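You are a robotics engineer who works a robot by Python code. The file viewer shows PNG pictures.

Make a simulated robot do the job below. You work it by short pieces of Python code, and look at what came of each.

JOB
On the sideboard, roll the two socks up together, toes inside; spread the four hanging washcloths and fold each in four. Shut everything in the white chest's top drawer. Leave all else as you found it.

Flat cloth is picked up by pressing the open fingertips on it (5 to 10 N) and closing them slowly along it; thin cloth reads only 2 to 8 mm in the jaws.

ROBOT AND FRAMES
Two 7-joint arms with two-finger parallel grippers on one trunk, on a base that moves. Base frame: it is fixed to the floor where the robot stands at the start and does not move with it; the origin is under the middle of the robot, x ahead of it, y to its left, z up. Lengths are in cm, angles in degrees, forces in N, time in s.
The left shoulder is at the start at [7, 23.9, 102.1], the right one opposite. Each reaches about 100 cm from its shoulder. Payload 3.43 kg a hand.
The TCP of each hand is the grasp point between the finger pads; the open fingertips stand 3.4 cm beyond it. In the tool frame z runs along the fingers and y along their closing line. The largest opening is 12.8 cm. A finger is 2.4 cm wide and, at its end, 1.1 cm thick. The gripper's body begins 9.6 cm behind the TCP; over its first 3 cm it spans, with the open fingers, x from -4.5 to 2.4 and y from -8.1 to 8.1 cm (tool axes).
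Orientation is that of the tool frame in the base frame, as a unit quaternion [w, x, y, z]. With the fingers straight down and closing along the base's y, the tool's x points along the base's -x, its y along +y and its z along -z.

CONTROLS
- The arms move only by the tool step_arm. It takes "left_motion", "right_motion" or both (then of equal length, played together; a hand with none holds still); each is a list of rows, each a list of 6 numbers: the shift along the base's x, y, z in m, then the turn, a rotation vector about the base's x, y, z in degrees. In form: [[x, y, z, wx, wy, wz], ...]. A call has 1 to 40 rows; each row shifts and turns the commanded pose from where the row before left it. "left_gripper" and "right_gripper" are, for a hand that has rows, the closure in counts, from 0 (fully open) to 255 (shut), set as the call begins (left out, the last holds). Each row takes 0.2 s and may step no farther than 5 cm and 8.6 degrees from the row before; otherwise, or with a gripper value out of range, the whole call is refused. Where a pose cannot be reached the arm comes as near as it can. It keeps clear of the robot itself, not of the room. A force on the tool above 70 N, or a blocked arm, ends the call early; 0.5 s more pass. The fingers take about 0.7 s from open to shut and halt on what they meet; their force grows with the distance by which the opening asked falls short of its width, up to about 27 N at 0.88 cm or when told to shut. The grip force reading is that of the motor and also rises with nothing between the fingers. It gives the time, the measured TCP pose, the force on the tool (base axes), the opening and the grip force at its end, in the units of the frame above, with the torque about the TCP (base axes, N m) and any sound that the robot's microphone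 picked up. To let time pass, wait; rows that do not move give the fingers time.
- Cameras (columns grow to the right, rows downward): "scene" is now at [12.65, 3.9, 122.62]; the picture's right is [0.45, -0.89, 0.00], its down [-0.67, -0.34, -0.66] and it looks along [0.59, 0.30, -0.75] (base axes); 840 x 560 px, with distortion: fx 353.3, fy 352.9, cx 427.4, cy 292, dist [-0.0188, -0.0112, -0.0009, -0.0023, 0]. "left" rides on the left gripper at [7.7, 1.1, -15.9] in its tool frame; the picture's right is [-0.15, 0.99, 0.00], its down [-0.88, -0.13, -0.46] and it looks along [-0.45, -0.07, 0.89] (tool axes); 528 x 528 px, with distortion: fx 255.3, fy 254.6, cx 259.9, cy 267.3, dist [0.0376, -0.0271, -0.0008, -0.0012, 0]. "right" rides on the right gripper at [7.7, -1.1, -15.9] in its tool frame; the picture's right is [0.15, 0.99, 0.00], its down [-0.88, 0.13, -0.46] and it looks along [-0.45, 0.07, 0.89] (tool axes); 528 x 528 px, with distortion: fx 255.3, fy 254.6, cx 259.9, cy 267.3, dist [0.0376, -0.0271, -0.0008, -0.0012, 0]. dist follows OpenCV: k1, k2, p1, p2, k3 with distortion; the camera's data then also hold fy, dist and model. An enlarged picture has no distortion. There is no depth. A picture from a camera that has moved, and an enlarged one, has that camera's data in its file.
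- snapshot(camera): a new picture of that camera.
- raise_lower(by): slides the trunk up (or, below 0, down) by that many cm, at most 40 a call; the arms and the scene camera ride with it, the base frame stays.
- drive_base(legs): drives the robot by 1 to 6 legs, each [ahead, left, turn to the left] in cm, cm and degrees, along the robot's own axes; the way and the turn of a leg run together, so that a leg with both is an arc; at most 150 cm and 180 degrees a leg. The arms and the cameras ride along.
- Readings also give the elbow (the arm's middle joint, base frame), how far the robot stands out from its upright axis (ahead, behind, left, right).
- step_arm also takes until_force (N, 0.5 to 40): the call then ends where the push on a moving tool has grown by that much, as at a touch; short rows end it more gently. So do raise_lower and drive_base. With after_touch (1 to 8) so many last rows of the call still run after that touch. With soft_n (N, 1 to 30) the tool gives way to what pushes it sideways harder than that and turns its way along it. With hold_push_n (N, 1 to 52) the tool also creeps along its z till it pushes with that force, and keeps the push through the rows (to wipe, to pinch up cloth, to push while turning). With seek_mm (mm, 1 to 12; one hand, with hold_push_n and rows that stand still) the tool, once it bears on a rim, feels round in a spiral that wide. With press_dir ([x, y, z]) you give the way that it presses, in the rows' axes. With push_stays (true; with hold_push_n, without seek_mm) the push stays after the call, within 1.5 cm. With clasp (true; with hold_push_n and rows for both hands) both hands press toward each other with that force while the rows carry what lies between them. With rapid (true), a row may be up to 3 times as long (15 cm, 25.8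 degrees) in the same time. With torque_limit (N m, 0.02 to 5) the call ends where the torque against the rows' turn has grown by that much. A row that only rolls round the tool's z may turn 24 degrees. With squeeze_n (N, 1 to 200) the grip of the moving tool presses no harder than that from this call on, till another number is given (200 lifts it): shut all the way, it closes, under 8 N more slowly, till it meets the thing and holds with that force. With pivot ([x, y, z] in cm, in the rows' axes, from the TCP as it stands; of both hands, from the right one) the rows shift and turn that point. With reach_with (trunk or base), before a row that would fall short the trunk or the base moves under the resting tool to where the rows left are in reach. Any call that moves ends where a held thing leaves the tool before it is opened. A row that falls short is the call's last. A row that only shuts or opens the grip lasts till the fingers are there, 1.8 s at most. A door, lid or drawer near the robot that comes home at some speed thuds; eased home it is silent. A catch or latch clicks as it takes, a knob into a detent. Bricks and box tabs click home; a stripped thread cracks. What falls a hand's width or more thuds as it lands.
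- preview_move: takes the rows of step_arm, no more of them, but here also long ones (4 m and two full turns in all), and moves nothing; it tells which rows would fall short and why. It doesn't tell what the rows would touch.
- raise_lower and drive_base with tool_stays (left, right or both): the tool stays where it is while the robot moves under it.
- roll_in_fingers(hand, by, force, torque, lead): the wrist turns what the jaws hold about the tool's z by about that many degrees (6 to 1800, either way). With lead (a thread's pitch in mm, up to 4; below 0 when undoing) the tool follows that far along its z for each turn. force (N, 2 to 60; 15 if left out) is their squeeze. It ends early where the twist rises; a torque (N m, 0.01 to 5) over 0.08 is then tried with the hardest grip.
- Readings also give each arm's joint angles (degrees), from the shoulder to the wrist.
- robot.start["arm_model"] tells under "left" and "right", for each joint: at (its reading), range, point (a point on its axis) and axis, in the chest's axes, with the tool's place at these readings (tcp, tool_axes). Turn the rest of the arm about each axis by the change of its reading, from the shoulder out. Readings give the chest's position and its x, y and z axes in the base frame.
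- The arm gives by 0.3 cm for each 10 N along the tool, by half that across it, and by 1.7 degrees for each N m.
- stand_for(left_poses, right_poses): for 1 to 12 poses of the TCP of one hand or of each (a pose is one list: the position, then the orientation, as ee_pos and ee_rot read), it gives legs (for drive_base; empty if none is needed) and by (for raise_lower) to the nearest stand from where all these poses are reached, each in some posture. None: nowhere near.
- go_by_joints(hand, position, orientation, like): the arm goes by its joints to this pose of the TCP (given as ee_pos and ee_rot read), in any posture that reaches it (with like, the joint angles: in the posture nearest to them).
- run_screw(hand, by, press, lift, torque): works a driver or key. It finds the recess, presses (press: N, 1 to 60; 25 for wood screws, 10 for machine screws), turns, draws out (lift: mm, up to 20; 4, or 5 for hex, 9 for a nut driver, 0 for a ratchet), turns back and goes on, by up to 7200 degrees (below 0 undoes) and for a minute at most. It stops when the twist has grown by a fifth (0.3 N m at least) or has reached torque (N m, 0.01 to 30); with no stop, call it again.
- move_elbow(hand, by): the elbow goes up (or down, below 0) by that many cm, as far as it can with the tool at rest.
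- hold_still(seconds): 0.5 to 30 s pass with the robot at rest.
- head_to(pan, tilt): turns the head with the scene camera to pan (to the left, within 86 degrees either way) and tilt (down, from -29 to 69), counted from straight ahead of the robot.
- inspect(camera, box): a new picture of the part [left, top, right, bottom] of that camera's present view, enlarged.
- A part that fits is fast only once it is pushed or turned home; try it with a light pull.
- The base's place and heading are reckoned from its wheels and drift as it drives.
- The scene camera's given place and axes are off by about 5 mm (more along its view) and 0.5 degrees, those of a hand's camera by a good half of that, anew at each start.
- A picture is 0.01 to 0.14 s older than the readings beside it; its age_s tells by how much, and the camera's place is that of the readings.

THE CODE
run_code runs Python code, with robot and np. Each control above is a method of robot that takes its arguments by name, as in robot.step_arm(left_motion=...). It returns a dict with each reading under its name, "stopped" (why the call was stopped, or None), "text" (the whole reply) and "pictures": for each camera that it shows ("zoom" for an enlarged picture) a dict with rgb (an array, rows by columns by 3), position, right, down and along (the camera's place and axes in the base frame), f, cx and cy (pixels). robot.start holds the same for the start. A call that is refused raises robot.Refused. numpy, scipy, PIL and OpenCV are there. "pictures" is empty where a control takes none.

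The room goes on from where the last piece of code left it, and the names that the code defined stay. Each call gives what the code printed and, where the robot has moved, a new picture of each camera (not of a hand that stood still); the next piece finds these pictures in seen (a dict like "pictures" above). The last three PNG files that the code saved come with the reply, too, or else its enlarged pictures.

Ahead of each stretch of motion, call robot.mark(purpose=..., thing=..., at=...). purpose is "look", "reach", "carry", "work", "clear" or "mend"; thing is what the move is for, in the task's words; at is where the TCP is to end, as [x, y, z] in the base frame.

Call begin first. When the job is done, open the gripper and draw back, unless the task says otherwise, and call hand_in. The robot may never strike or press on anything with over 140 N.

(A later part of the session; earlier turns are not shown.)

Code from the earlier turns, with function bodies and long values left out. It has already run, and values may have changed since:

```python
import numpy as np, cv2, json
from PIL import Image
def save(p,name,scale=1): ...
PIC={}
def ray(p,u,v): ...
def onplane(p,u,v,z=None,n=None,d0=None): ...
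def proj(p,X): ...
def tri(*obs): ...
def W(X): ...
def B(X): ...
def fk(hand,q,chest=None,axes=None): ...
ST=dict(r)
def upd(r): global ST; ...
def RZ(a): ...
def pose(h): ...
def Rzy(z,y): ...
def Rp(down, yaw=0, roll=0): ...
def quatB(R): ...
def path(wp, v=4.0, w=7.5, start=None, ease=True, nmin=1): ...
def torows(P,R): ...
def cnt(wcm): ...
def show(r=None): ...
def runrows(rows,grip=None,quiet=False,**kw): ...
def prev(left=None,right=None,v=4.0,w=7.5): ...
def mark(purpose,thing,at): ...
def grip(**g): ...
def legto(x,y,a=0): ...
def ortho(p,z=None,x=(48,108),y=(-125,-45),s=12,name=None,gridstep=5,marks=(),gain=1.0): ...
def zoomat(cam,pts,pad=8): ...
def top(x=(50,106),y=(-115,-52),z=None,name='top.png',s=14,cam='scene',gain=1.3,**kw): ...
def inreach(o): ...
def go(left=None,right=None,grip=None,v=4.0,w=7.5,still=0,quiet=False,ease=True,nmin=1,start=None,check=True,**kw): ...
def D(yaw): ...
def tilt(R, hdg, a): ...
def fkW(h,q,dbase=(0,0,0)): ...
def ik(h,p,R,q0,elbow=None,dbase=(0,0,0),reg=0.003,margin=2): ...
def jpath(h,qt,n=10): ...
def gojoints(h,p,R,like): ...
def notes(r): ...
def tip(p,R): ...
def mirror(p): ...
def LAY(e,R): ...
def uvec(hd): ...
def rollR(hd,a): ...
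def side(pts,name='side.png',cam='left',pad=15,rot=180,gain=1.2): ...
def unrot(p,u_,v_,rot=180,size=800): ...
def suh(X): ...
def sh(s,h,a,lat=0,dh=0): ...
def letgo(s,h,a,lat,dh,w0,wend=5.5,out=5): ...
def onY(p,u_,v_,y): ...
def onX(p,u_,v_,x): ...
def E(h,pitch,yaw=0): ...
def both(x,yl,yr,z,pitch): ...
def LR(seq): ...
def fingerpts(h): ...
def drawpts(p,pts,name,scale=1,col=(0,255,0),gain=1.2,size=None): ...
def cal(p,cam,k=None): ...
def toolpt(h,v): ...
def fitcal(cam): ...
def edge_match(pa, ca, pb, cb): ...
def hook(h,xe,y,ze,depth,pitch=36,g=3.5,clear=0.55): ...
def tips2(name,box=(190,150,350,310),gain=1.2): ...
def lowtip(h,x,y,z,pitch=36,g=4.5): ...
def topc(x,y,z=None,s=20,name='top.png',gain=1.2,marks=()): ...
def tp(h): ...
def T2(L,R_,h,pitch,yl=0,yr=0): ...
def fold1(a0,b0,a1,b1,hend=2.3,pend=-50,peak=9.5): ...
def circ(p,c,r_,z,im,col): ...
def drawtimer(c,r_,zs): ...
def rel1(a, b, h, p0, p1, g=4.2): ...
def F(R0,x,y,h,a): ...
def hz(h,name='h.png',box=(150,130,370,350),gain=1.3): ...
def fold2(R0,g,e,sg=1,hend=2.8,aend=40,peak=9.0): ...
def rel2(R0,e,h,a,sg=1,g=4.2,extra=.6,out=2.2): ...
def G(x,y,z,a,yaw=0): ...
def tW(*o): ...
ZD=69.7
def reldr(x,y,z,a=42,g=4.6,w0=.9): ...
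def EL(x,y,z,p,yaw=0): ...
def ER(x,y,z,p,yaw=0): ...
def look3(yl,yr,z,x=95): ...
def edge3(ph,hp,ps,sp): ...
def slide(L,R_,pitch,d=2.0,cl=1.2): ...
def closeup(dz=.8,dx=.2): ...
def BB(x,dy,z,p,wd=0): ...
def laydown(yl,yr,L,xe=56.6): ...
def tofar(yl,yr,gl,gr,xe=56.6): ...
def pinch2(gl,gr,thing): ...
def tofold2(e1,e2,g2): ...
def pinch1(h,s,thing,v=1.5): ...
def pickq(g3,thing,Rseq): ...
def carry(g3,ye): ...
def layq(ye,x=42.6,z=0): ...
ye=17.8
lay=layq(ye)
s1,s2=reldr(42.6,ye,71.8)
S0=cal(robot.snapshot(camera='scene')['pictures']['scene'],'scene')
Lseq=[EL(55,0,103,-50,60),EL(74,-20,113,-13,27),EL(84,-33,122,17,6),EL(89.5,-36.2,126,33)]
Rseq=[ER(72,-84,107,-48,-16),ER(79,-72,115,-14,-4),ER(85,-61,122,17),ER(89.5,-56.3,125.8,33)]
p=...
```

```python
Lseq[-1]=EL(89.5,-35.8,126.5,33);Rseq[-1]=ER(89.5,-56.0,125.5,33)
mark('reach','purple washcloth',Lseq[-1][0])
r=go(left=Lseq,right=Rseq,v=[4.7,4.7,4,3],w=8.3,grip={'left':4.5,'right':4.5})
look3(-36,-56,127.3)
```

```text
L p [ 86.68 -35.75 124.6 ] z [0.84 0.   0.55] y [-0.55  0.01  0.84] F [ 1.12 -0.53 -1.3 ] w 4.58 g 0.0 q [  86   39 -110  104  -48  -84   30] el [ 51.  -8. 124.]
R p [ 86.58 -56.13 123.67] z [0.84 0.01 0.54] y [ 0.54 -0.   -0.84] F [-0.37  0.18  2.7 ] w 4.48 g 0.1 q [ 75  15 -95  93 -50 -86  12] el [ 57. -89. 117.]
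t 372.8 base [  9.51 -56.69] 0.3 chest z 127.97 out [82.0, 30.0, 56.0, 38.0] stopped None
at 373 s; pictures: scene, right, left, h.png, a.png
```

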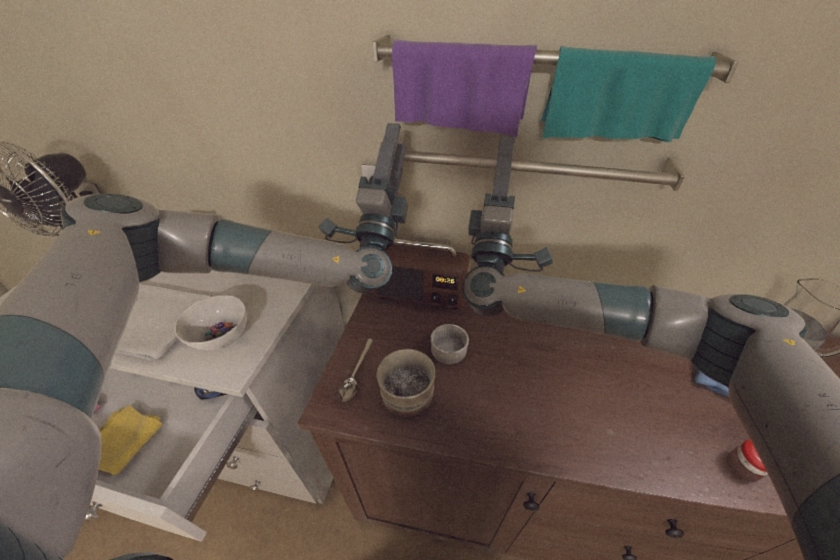

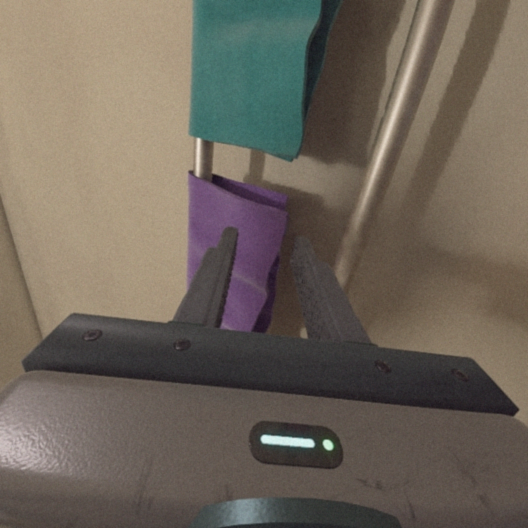

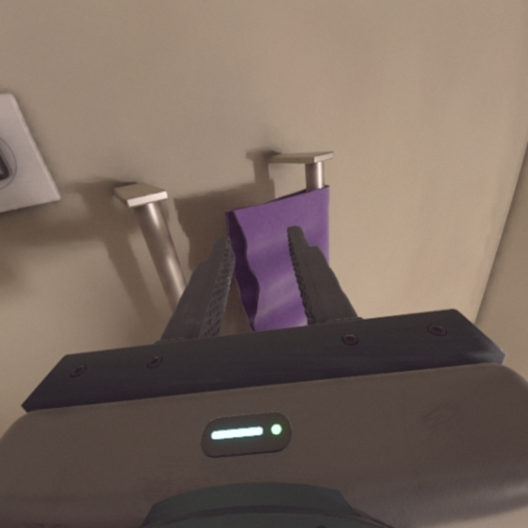

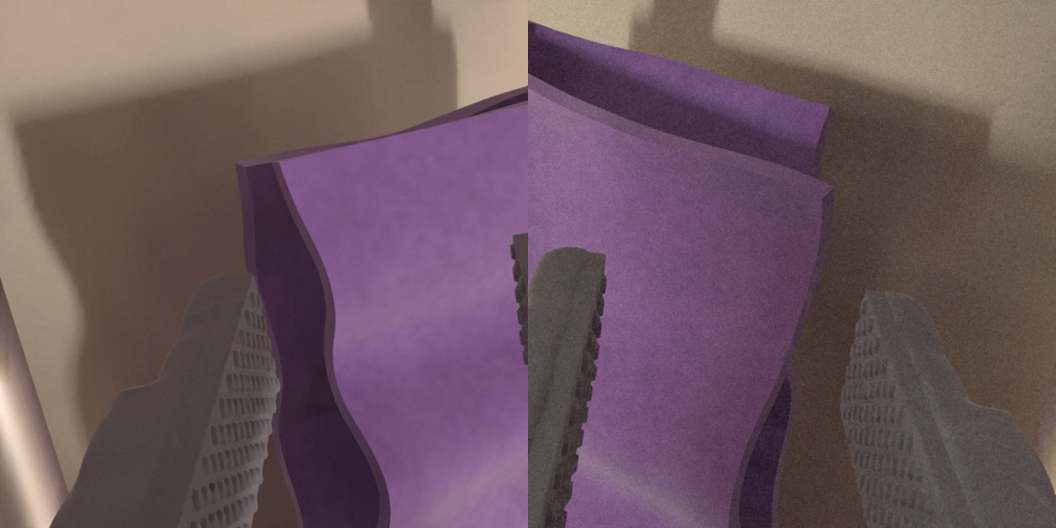

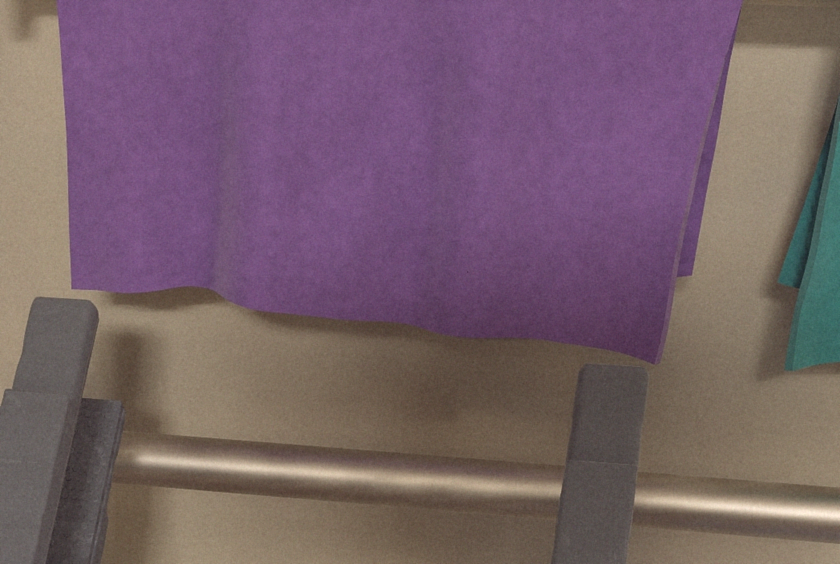

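```python
zl,zr,zs=PIC['zleft'],PIC['zright'],PIC['zs']
print('L',tW((zl,280,162),(zs,72,289)),'R',tW((zr,823-528,198),(zs,655,363)),'back R',tW((zr,826-528,108),(zs,691,275)))
sL=[(72,289),(110,291),(150,291),(180,286),(210,289),(235,303),(270,311)]
sR=[(655,363),(620,353),(580,346),(540,340),(510,338),(460,335)]
edge3(zl,[(280,162),(300,208),(322,255),(334,305),(334,360)],zs,sL)
edge3(zr,[(295,198),(286,250),(275,305),(262,360),(240,410)],zs,sR)
print('back L',onY(zl,240,166,-34.0),onY(zl,240,166,-34.5),onX(zl,240,166,97.5))
```

```text
L (array([ 94.9, -33.9, 127.4]), [0.03, 0.03]) R (array([ 94.1, -57.6, 126.3]), [0.02, 0.02]) back R (array([ 98. , -58.6, 128.5]), [0.01, 0.01])
[ 94.88 -33.91 127.36] 0.01
[ 94.57 -34.92 127.47] 0.01
[ 94.23 -36.   127.62] 0.0
[ 94.22 -37.21 127.69] 0.0
[ 94.85 -38.79 127.76] 0.0
[ 94.15 -57.62 126.34] 0.01
[ 94.52 -56.36 126.47] 0.01
[ 94.71 -55.02 126.55] 0.01
[ 94.81 -53.59 126.64] 0.0
[ 94.48 -52.35 126.78] 0.0
back L [ 95.81 -34.   126.82] [ 97.75 -34.5  127.66] [ 97.5  -34.43 127.55]
at 373 s; pictures: none, as the robot has not moved
```

```python
eL,eR=(94.3,-35.7,127.55),(94.6,-55.9,126.45)
seq=slide(eL,eR,33,d=2.0,cl=1.25)
mark('reach','purple washcloth',seq[-1][0][0])
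r=go(**LR(seq),v=[2,1.3])
tips2('t.png')
```

```text
L p [ 92.23 -35.71 127.66] z [ 0.84 -0.    0.55] y [-0.55 -0.    0.84] F [ 1.67 -0.33 -1.5 ] w 4.58 g 0.1 q [  89   36 -109   95  -45  -77   34] el [ 53. -10. 126.]
R p [ 92.57 -55.82 126.49] z [ 0.84 -0.    0.55] y [ 0.55  0.   -0.84] F [-0.55  0.31  2.2 ] w 4.48 g 0.0 q [ 78  12 -93  82 -47 -78  17] el [ 58. -86. 119.]
t 374.5 base [  9.51 -56.69] 0.3 chest z 127.86 out [88.0, 30.0, 55.0, 37.0] stopped None
at 374 s; pictures: scene, right, left, t.png
```

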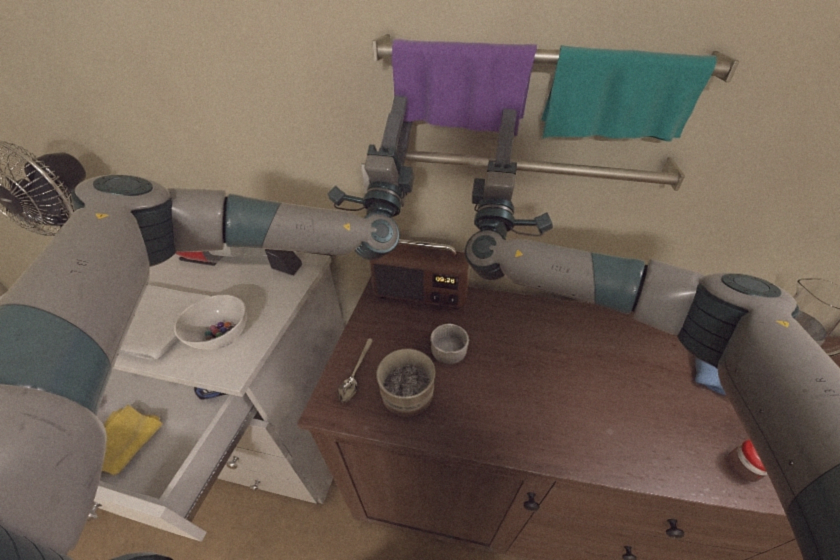

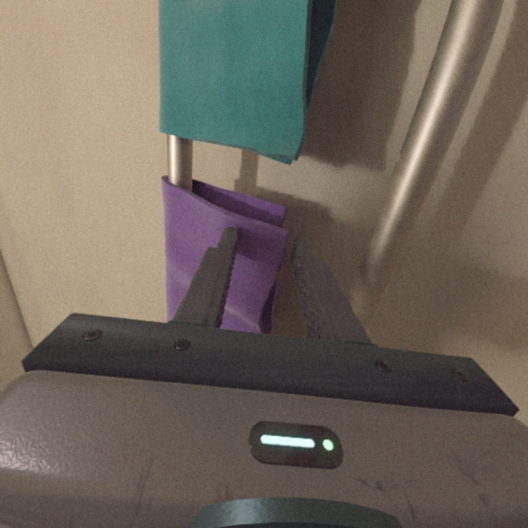

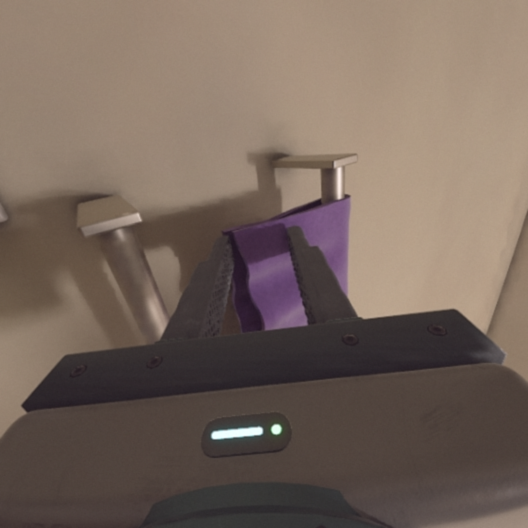

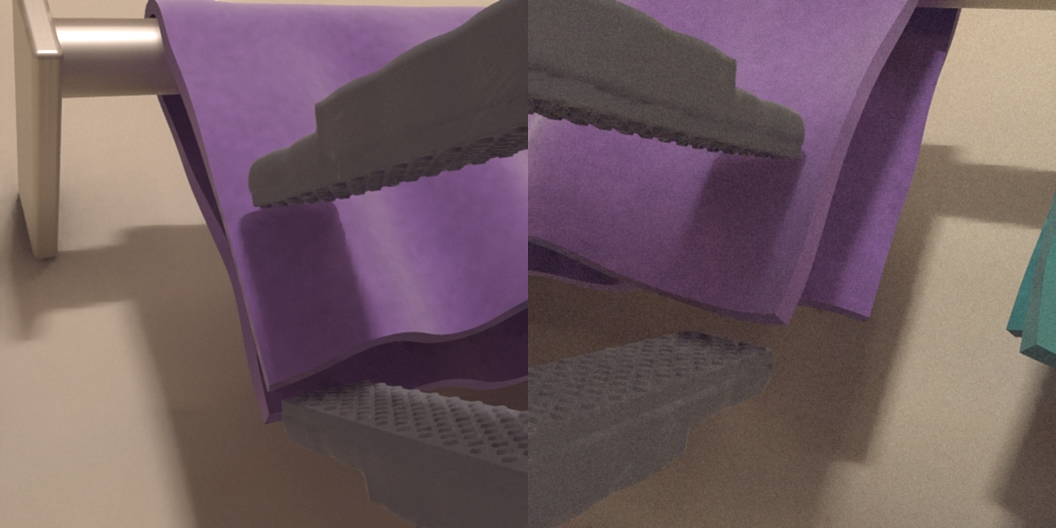

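```python
mark('reach','purple washcloth',pose('left')[0]+[.2,0,.8])
r=closeup()
tips2('t.png')
yl0,yr0=tp('left')[1],tp('right')[1]
seq=[BB(88,0,130,29,.2),BB(79,-3,129,27,.4),BB(72,-9,127,27,.6),BB(74,-18,119,12,.8),BB(79,-22.9,111,-12,.9)]
prev(**LR(seq));print(yl0,yr0)
```

```text
L p [ 92.44 -35.7  128.5 ] z [0.84 0.   0.54] y [-0.54  0.01  0.84] F [ 1.75 -0.45 -1.5 ] w 0.45 g 17.2 q [  90   36 -108   95  -44  -76   33] el [ 53. -10. 127.]
R p [ 92.82 -55.91 127.32] z [0.84 0.   0.55] y [ 0.55  0.   -0.84] F [-0.65  0.33  2.8 ] w 0.32 g 16.7 q [ 79  12 -94  82 -46 -78  17] el [ 59. -87. 120.]
t 376.6 base [  9.51 -56.69] 0.3 chest z 128.06 out [87.0, 30.0, 55.0, 37.0] stopped None
14 rows: every row is in reach
-35.70339369349112 -55.91050827652916
at 377 s; pictures: scene, right, left, t.png
```

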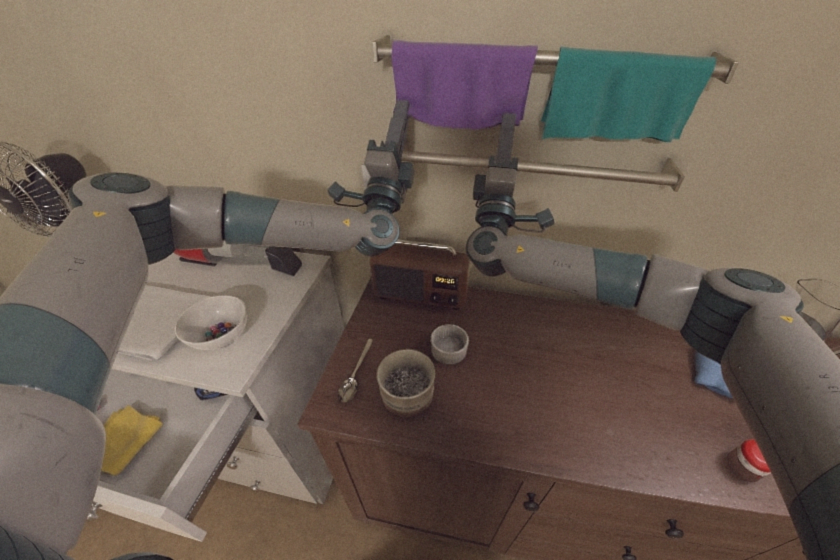

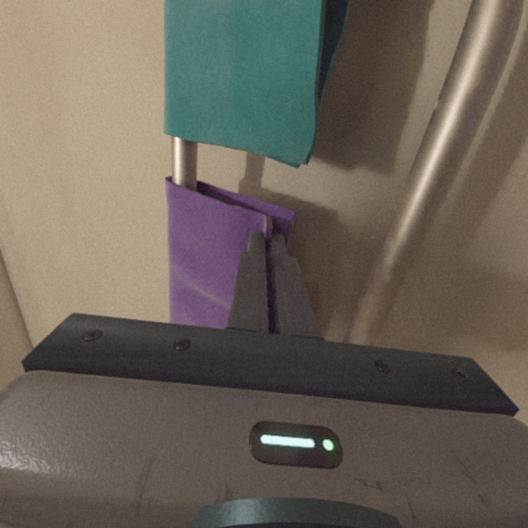

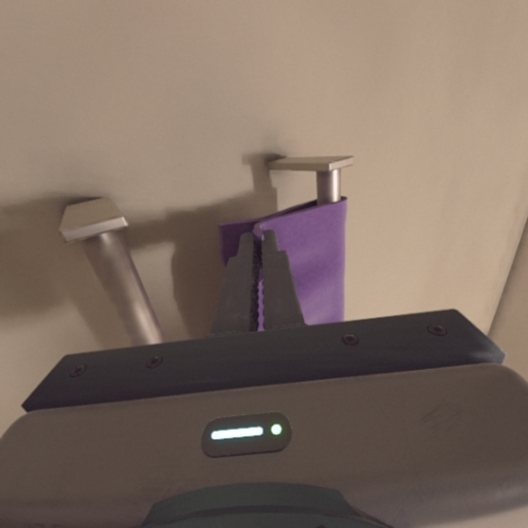

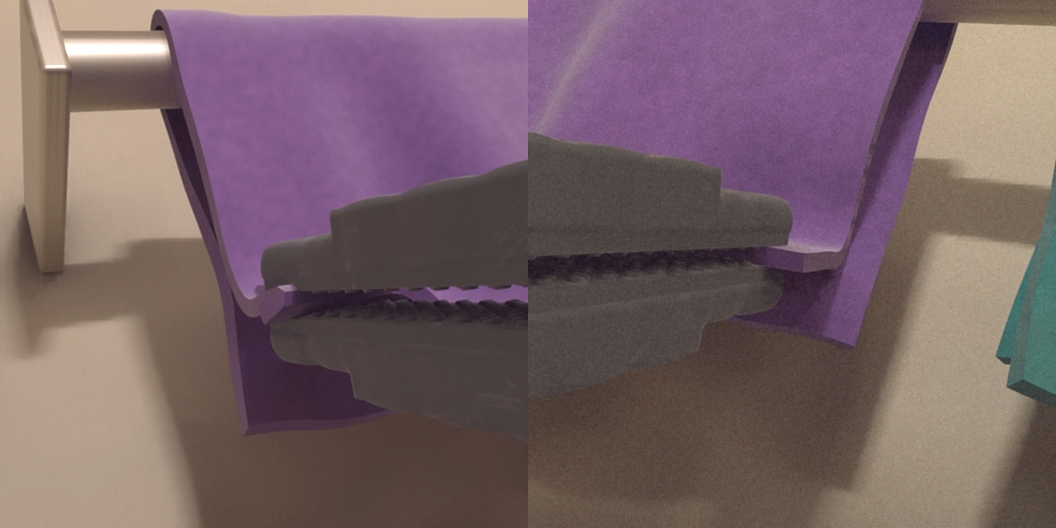

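```python
seq=[BB(88,0,130,29,.2),BB(79,-.5,129.5,27,.4),BB(70.8,-3,127.5,28,.6),BB(73,-15,120,13,.8),BB(79,-23,111,-12,.9)]
mark('carry','purple washcloth',seq[-1][0][0])
r=go(**LR(seq),v=[2.6,2.8,2.8,3.2,2.8])
p=zoomat('scene',[[78,-54,114],[78,-86,114],[78,-54,84],[78,-86,84]]);Image.fromarray(p['rgb']).save('a.png');PIC['zs']=cal(p,'scene')
```

```text
L p [ 75.69 -58.27 111.64] z [ 0.98  0.   -0.2 ] y [ 0.2  -0.01  0.98] F [-0.15 -1.8  -2.6 ] w 0.45 g 16.9 q [  60   14  -77  119  -16 -101  -17] el [ 53. -26. 107.]
R p [ 75.58 -79.33 111.66] z [ 0.98 -0.   -0.21] y [-0.21  0.   -0.98] F [-0.14  0.84  2.2 ] w 0.32 g 16.6 q [ 60  51 -76 134  -7 -82  -8] el [  43. -112.  114.]
t 381.9 base [  9.51 -56.69] 0.3 chest z 128.07 out [70.0, 30.0, 38.0, 63.0] stopped None
at 382 s; pictures: scene, right, left, a.png
```

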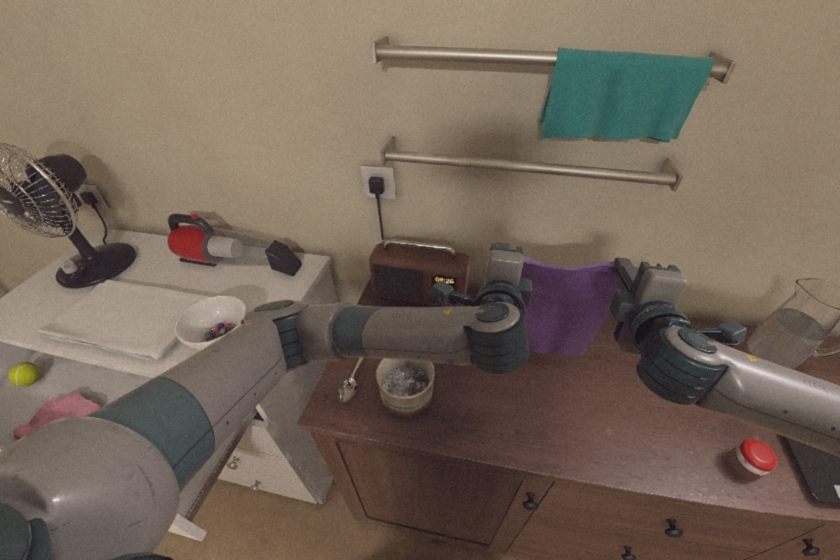

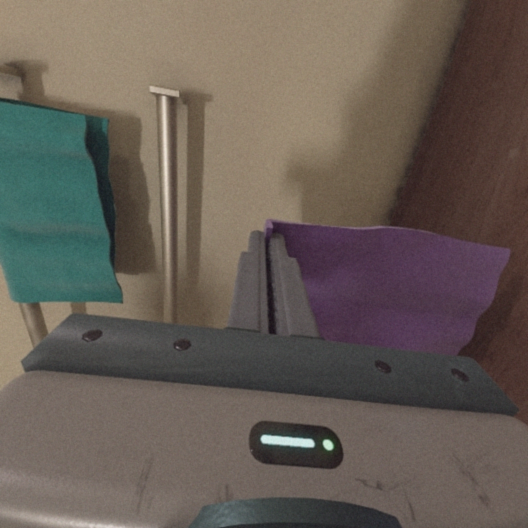

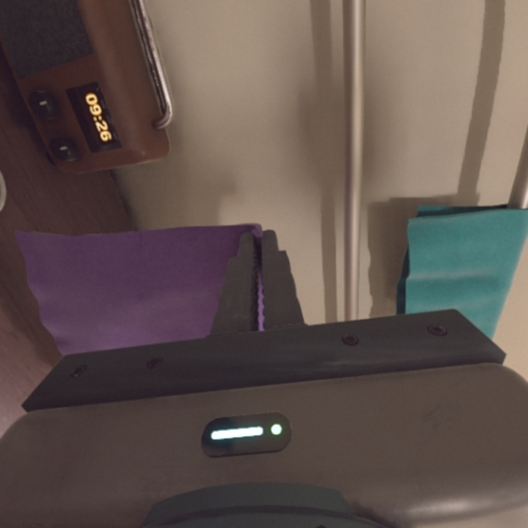

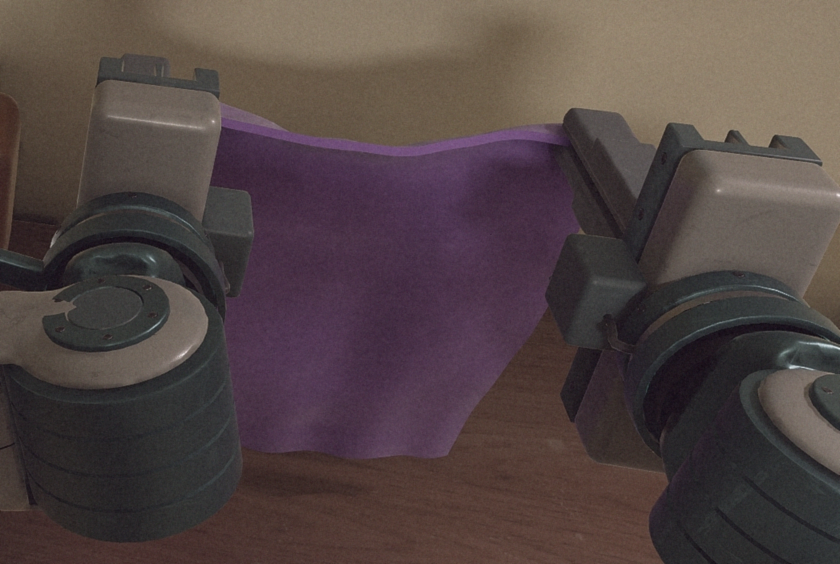

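```python
S={k:cal(robot.snapshot(camera=k)['pictures'][k],k) for k in ('left','right')}
print(tW((S['right'],509,250),(PIC['zs'],447,456)),onY(S['left'],16,233,-56.4))
yl,yr=-58.7,-80.3
seq=laydown(yl,yr,25.8)
mark('work','spread purple washcloth',seq[-1][0][0])
r=go(**LR(seq),v=[2.2,1.5,2.6,1.5])
raw=topc((50,86),(-87,-51))
```

```text
(array([ 78.9, -80.3,  85.9]), [0.39, 0.39]) [ 83.29 -56.4   79.97]
L p [ 54.61 -58.63  84.96] z [ 0.57 -0.   -0.82] y [0.82 0.   0.57] F [-0.88 -3.39 -3.6 ] w 0.45 g 16.8 q [  35   13  -80  124    3 -111   -9] el [ 42. -26.  94.]
R p [ 54.68 -80.28  84.96] z [ 0.57 -0.   -0.82] y [-0.82 -0.   -0.57] F [0.23 2.2  1.7 ] w 0.32 g 16.4 q [ 43  54 -87 140  11 -86  -2] el [  36. -114.  108.]
t 389.5 base [  9.51 -56.69] 0.3 chest z 128.06 out [48.0, 30.0, 38.0, 64.0] stopped None
at 390 s; pictures: scene, right, left, top.png
```

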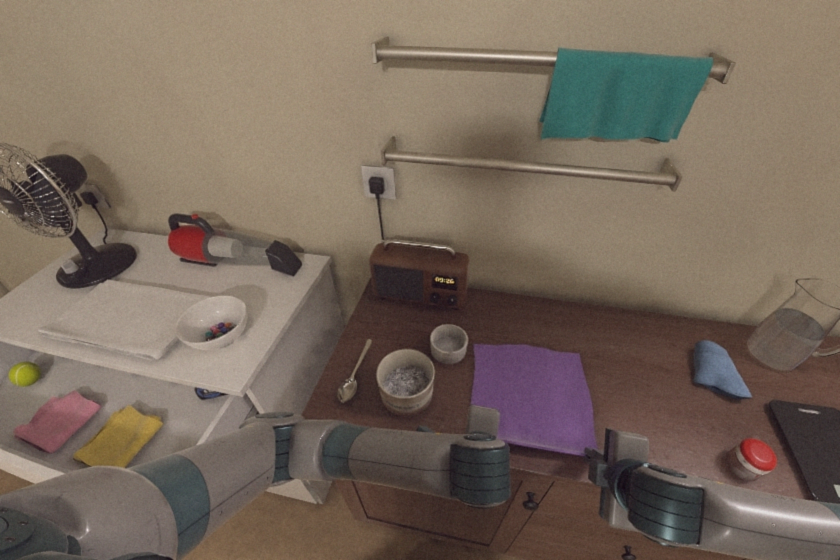

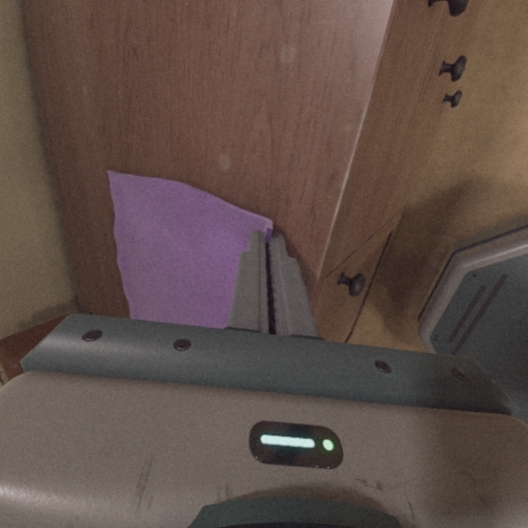

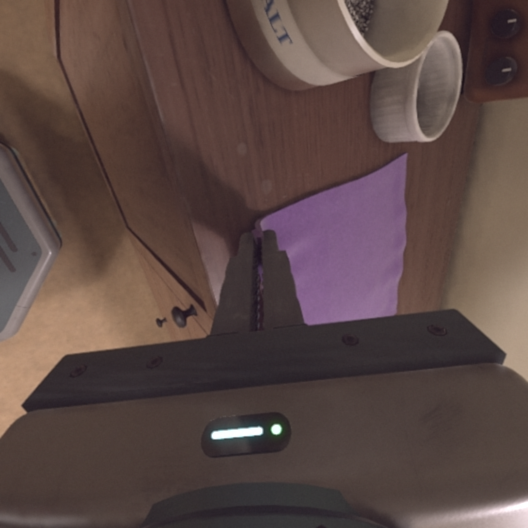

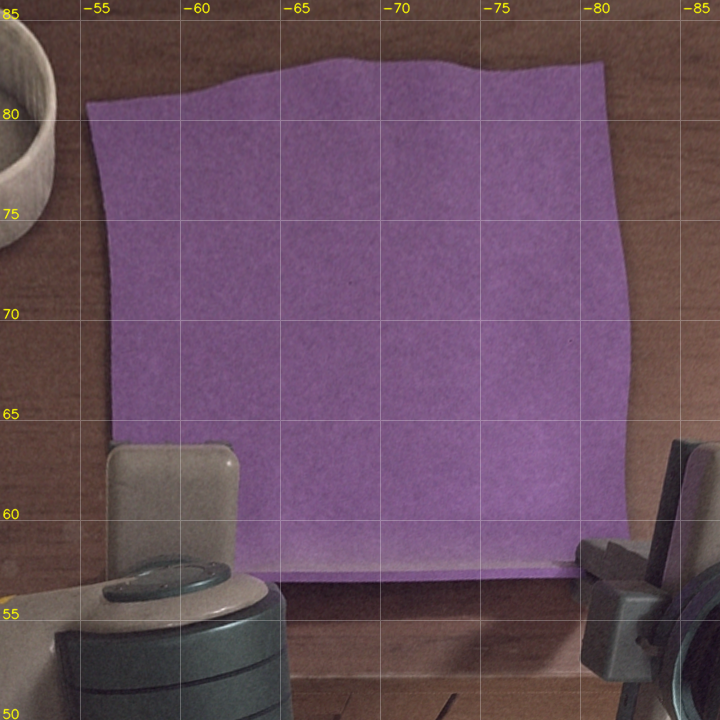

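```python
gl,gr=(80.0,-57.6),(81.6,-79.3)
s1,s2=tofar(yl,yr,gl,gr)
r=prev(**LR(s1+s2));assert 'every row' in r['text']
mark('clear','purple washcloth',s1[-1][0][0])
r=go(**LR(s1),grip={'left':4.2,'right':4.2},nmin=2,still=1,quiet=True)
mark('reach','purple washcloth',s2[-1][0][0])
r=go(**LR(s2),v=[3,4,4,2])
raw=topc((50,86),(-87,-51))
tips2('t.png',box=(170,150,350,330))
```

```text
11 rows: every row is in reach
L p [ 79.99 -57.57  85.52] z [ 0.  0. -1.] y [1. 0. 0.] F [-2.64 -3.04 -4.1 ] w 4.23 g 0.0 q [ 66   4 -74  59  62 -89 -38] el [ 56. -33. 112.]
R p [ 81.62 -79.28  85.55] z [ 0.  0. -1.] y [-1.    0.01 -0.  ] F [0.09 2.02 0.7 ] w 4.2 g 0.1 q [ 67  28 -76  69  70 -85 -50] el [ 53. -98. 113.]
t 393.3 base [  9.51 -56.69] 0.3 chest z 128.02 out [78.0, 30.0, 32.0, 50.0] stopped None
at 393 s; pictures: scene, right, left, top.png, t.png
```

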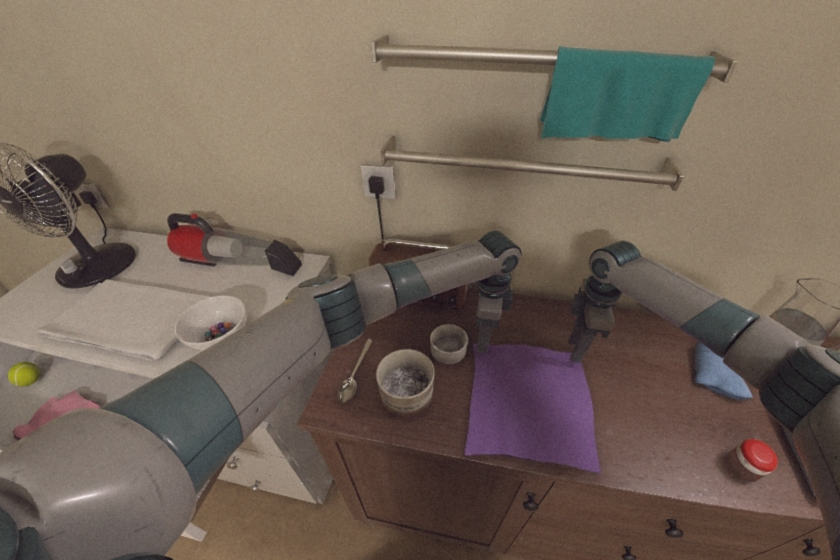

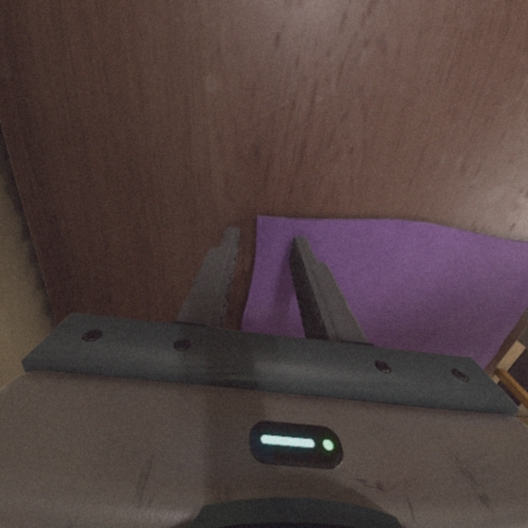

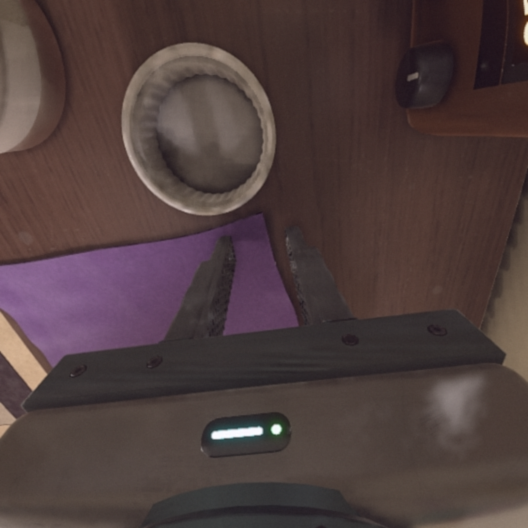

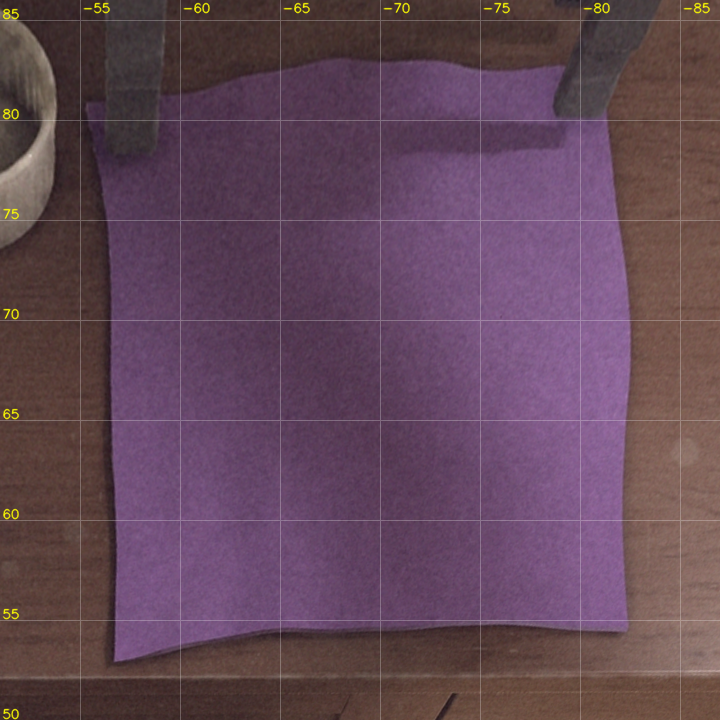

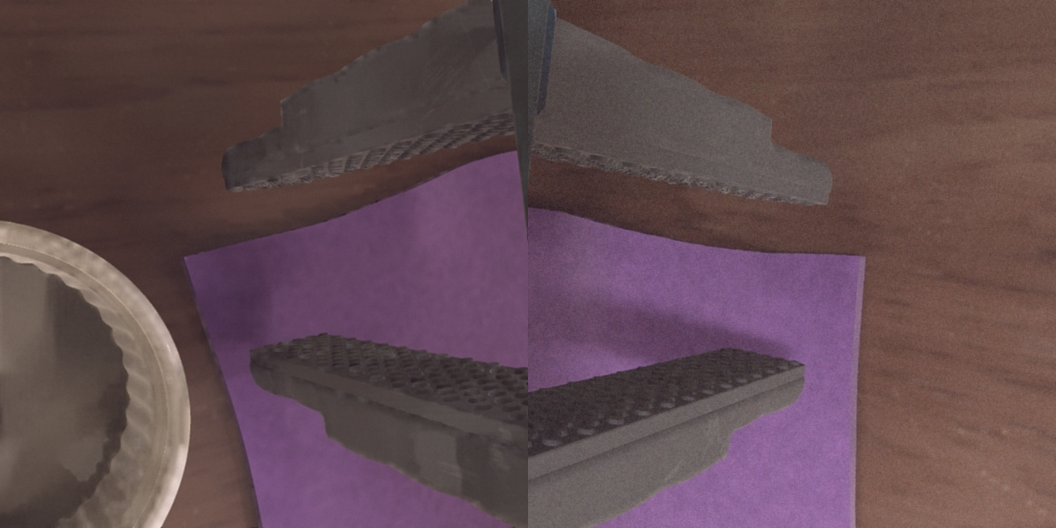

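```python
r=pinch2(gl,gr,'purple washcloth')
raw=topc((50,86),(-87,-51))
tips2('t.png',box=(210,190,320,300),gain=1.4)
```

```text
L p [ 79.98 -57.7   83.71] z [-0. -0. -1.] y [ 1.   -0.01 -0.  ] F [-4.72 -3.24  5.3 ] w 0.45 g 16.8 q [ 65   3 -74  56  62 -87 -41] el [ 56. -34. 111.]
R p [ 81.57 -79.27  83.74] z [-0. -0. -1.] y [-1.  0.  0.] F [-1.42  2.12  5.  ] w 0.45 g 17.2 q [ 66  27 -76  67  69 -84 -52] el [ 53. -97. 112.]
t 397.9 base [  9.51 -56.69] 0.3 chest z 128.02 out [78.0, 30.0, 31.0, 49.0] stopped None
at 398 s; pictures: scene, right, left, top.png, t.png
```

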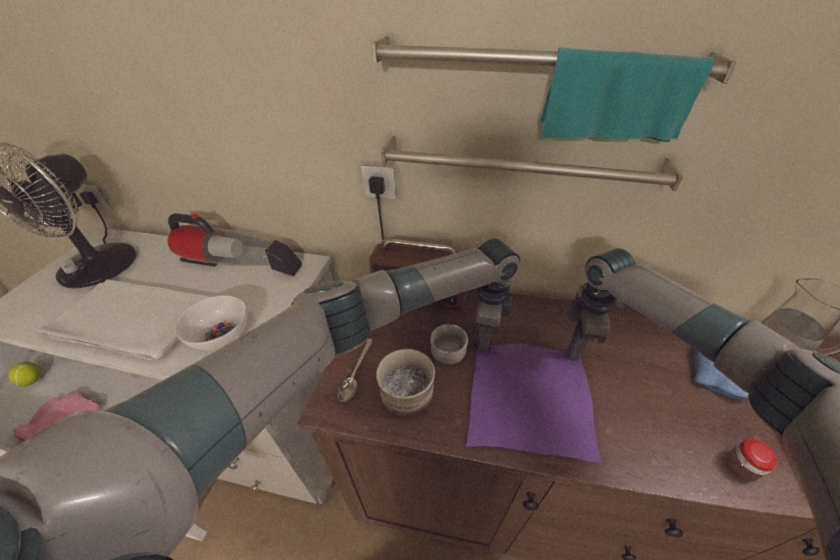

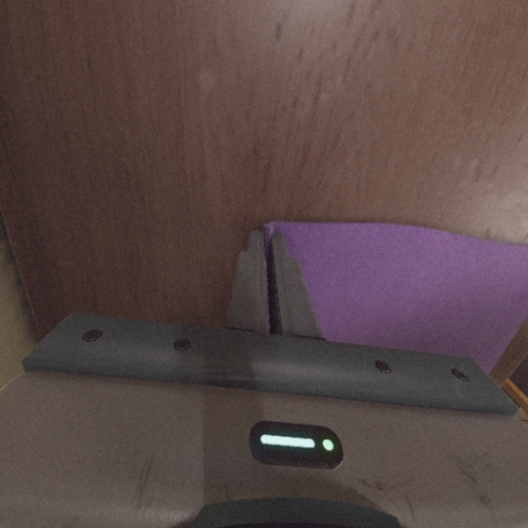

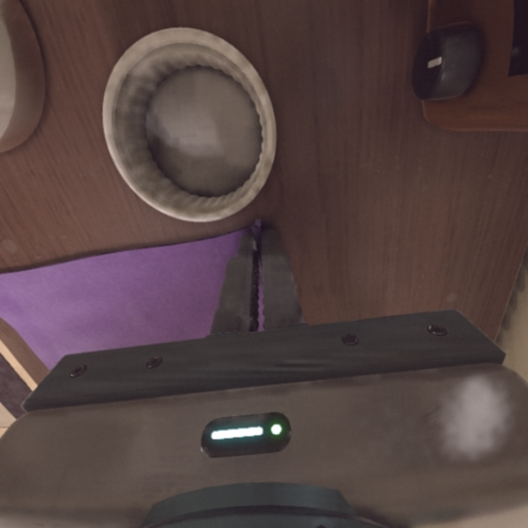

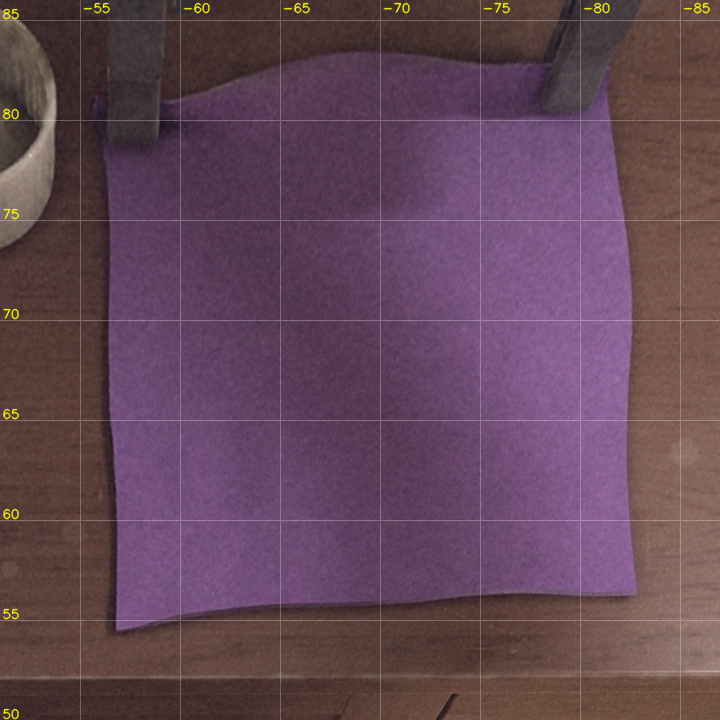

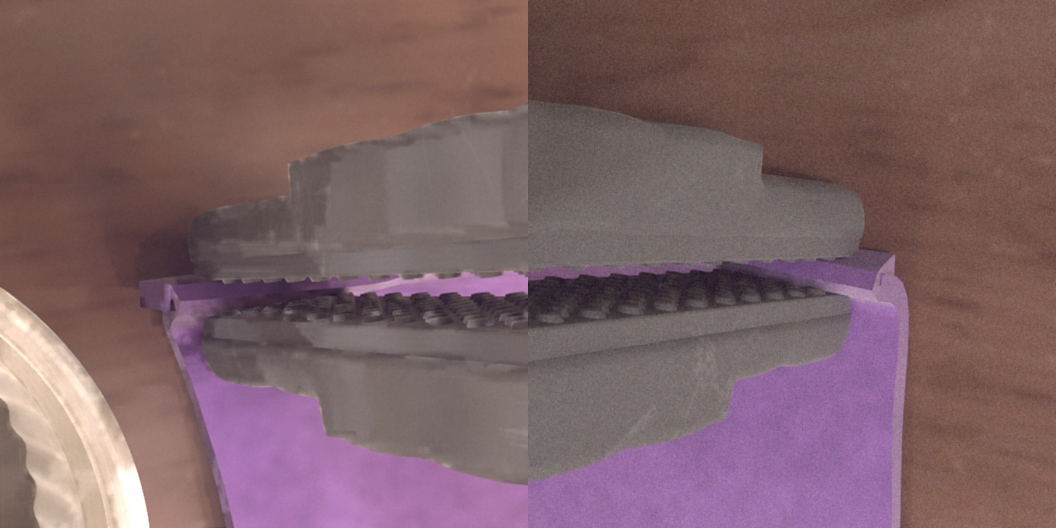

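```python
e1,e2=(57.3,-59.1),(58.9,-80.8)
seq=fold1(gl,gr,e1,e2)
mark('work','fold purple washcloth',seq[-1][0][0])
r=go(**LR(seq),v=[2,3,3,1.5])
raw=topc((50,80),(-87,-51))
tips2('t.png',box=(170,150,350,330))
```

```text
L p [ 55.13 -59.01  84.61] z [ 0.64 -0.   -0.77] y [0.77 0.   0.64] F [-1.13 -2.63 -3.7 ] w 0.45 g 16.1 q [  51   13  -99  123   10 -108   12] el [ 49. -26. 101.]
R p [ 56.7  -80.79  84.93] z [ 0.64 -0.   -0.77] y [-0.77 -0.   -0.64] F [0.09 2.02 1.8 ] w 0.42 g 17.0 q [ 40  54 -85 138   4 -84  -3] el [  35. -114.  107.]
t 401.3 base [  9.51 -56.69] 0.3 chest z 128.01 out [50.0, 30.0, 37.0, 64.0] stopped None
at 401 s; pictures: scene, right, left, top.png, t.png
```

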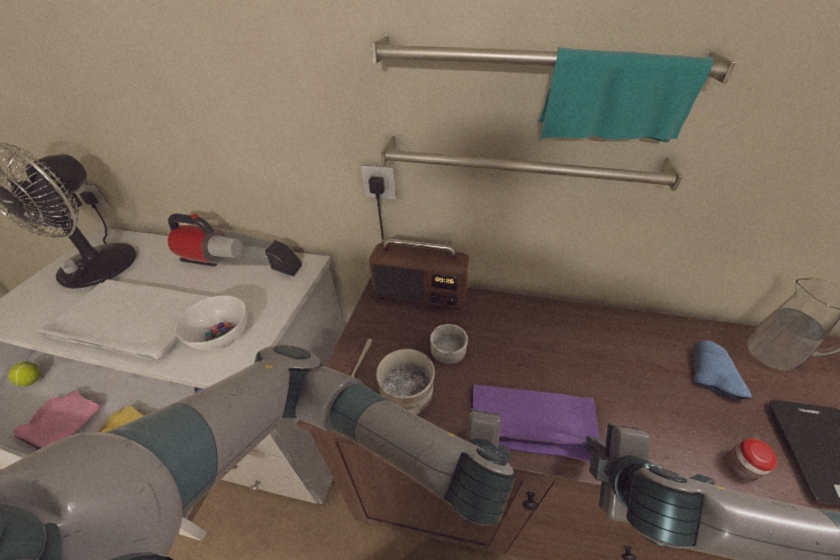

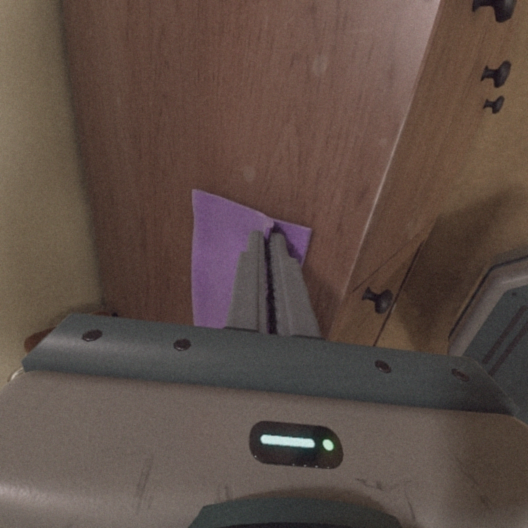

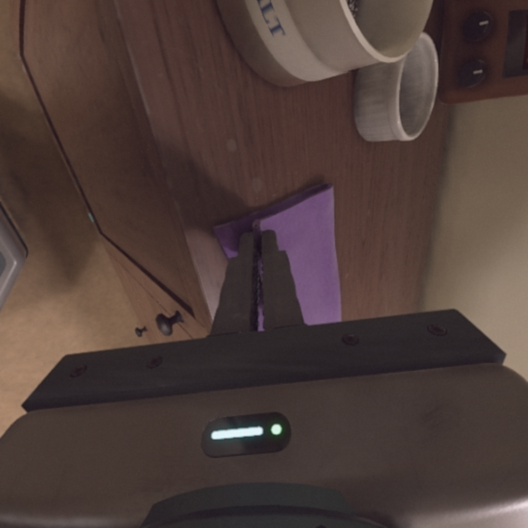

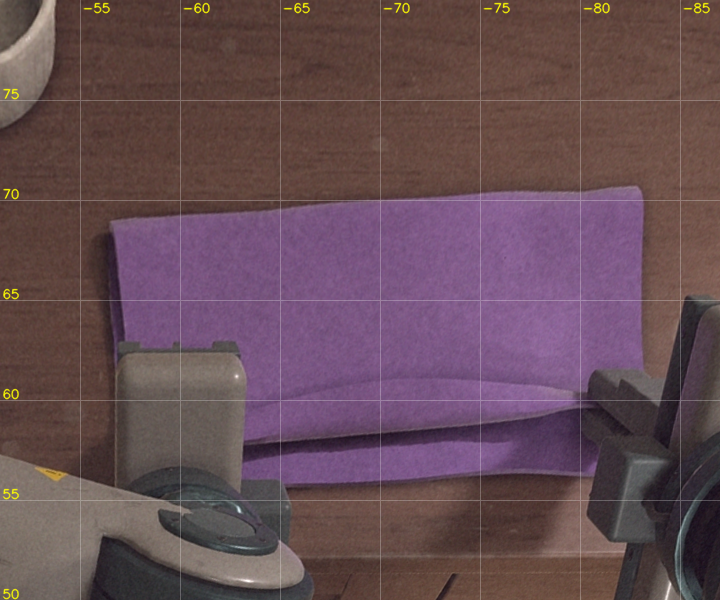

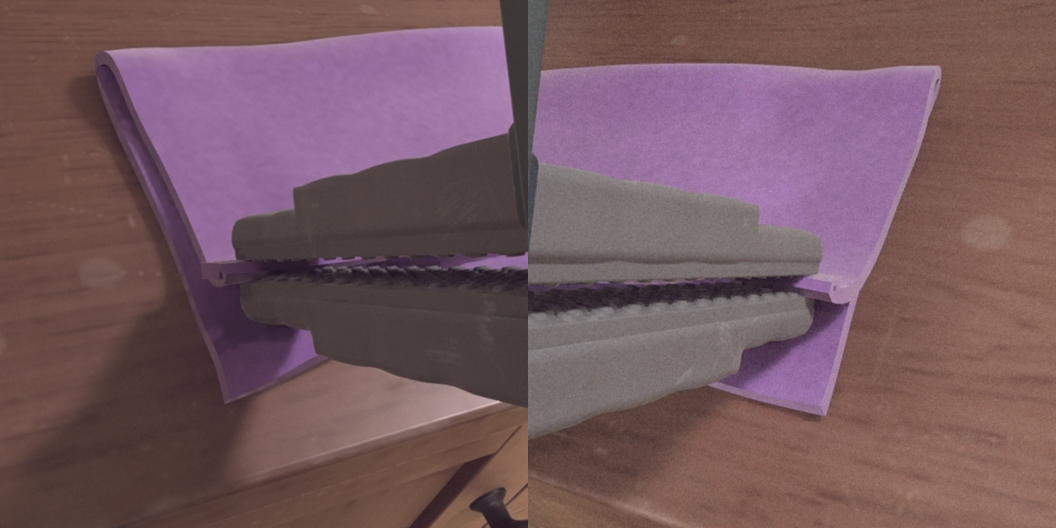

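```python
g2=(61.6,-58.5)
s1,s2,L,R_=tofold2(e1,e2,g2)
r=prev(left=[s[0] for s in s1+s2]+L,right=[s[1] for s in s1+s2]+R_);assert 'every row' in r['text']
mark('clear','purple washcloth',s2[-1][1][0])
r=go(**LR(s1),grip={'left':4.2,'right':4.2},nmin=2,still=1,quiet=True)
r=go(**LR(s2),v=[1.8,3],ease=False,quiet=True)
mark('reach','purple washcloth',R_[-1][0])
r=go(left=L,right=R_,v=[4,4,3],w=8,grip={'left':4.6,'right':4.6})
raw=topc((50,80),(-87,-51))
hz('right')
```

```text
19 rows: every row is in reach
L p [ 59.04 -39.95 100.49] z [-0. -0. -1.] y [ 0.01 -1.    0.  ] F [-3.38 -4.73 -5.5 ] w 4.65 g 0.2 q [ 85  41 -90 124  85 -89 -98] el [ 51.  -7. 125.]
R p [ 61.7  -58.19  86.6 ] z [-0.01 -0.09 -1.  ] y [-0.    1.   -0.09] F [ 0.2  -0.04 -0.1 ] w 4.62 g 0.1 q [  62   16  -82  102   63 -100   83] el [ 54. -89. 109.]
t 407.7 base [  9.51 -56.69] 0.3 chest z 128.0 out [60.0, 30.0, 56.0, 39.0] stopped None
at 408 s; pictures: scene, right, left, top.png, h.png
```

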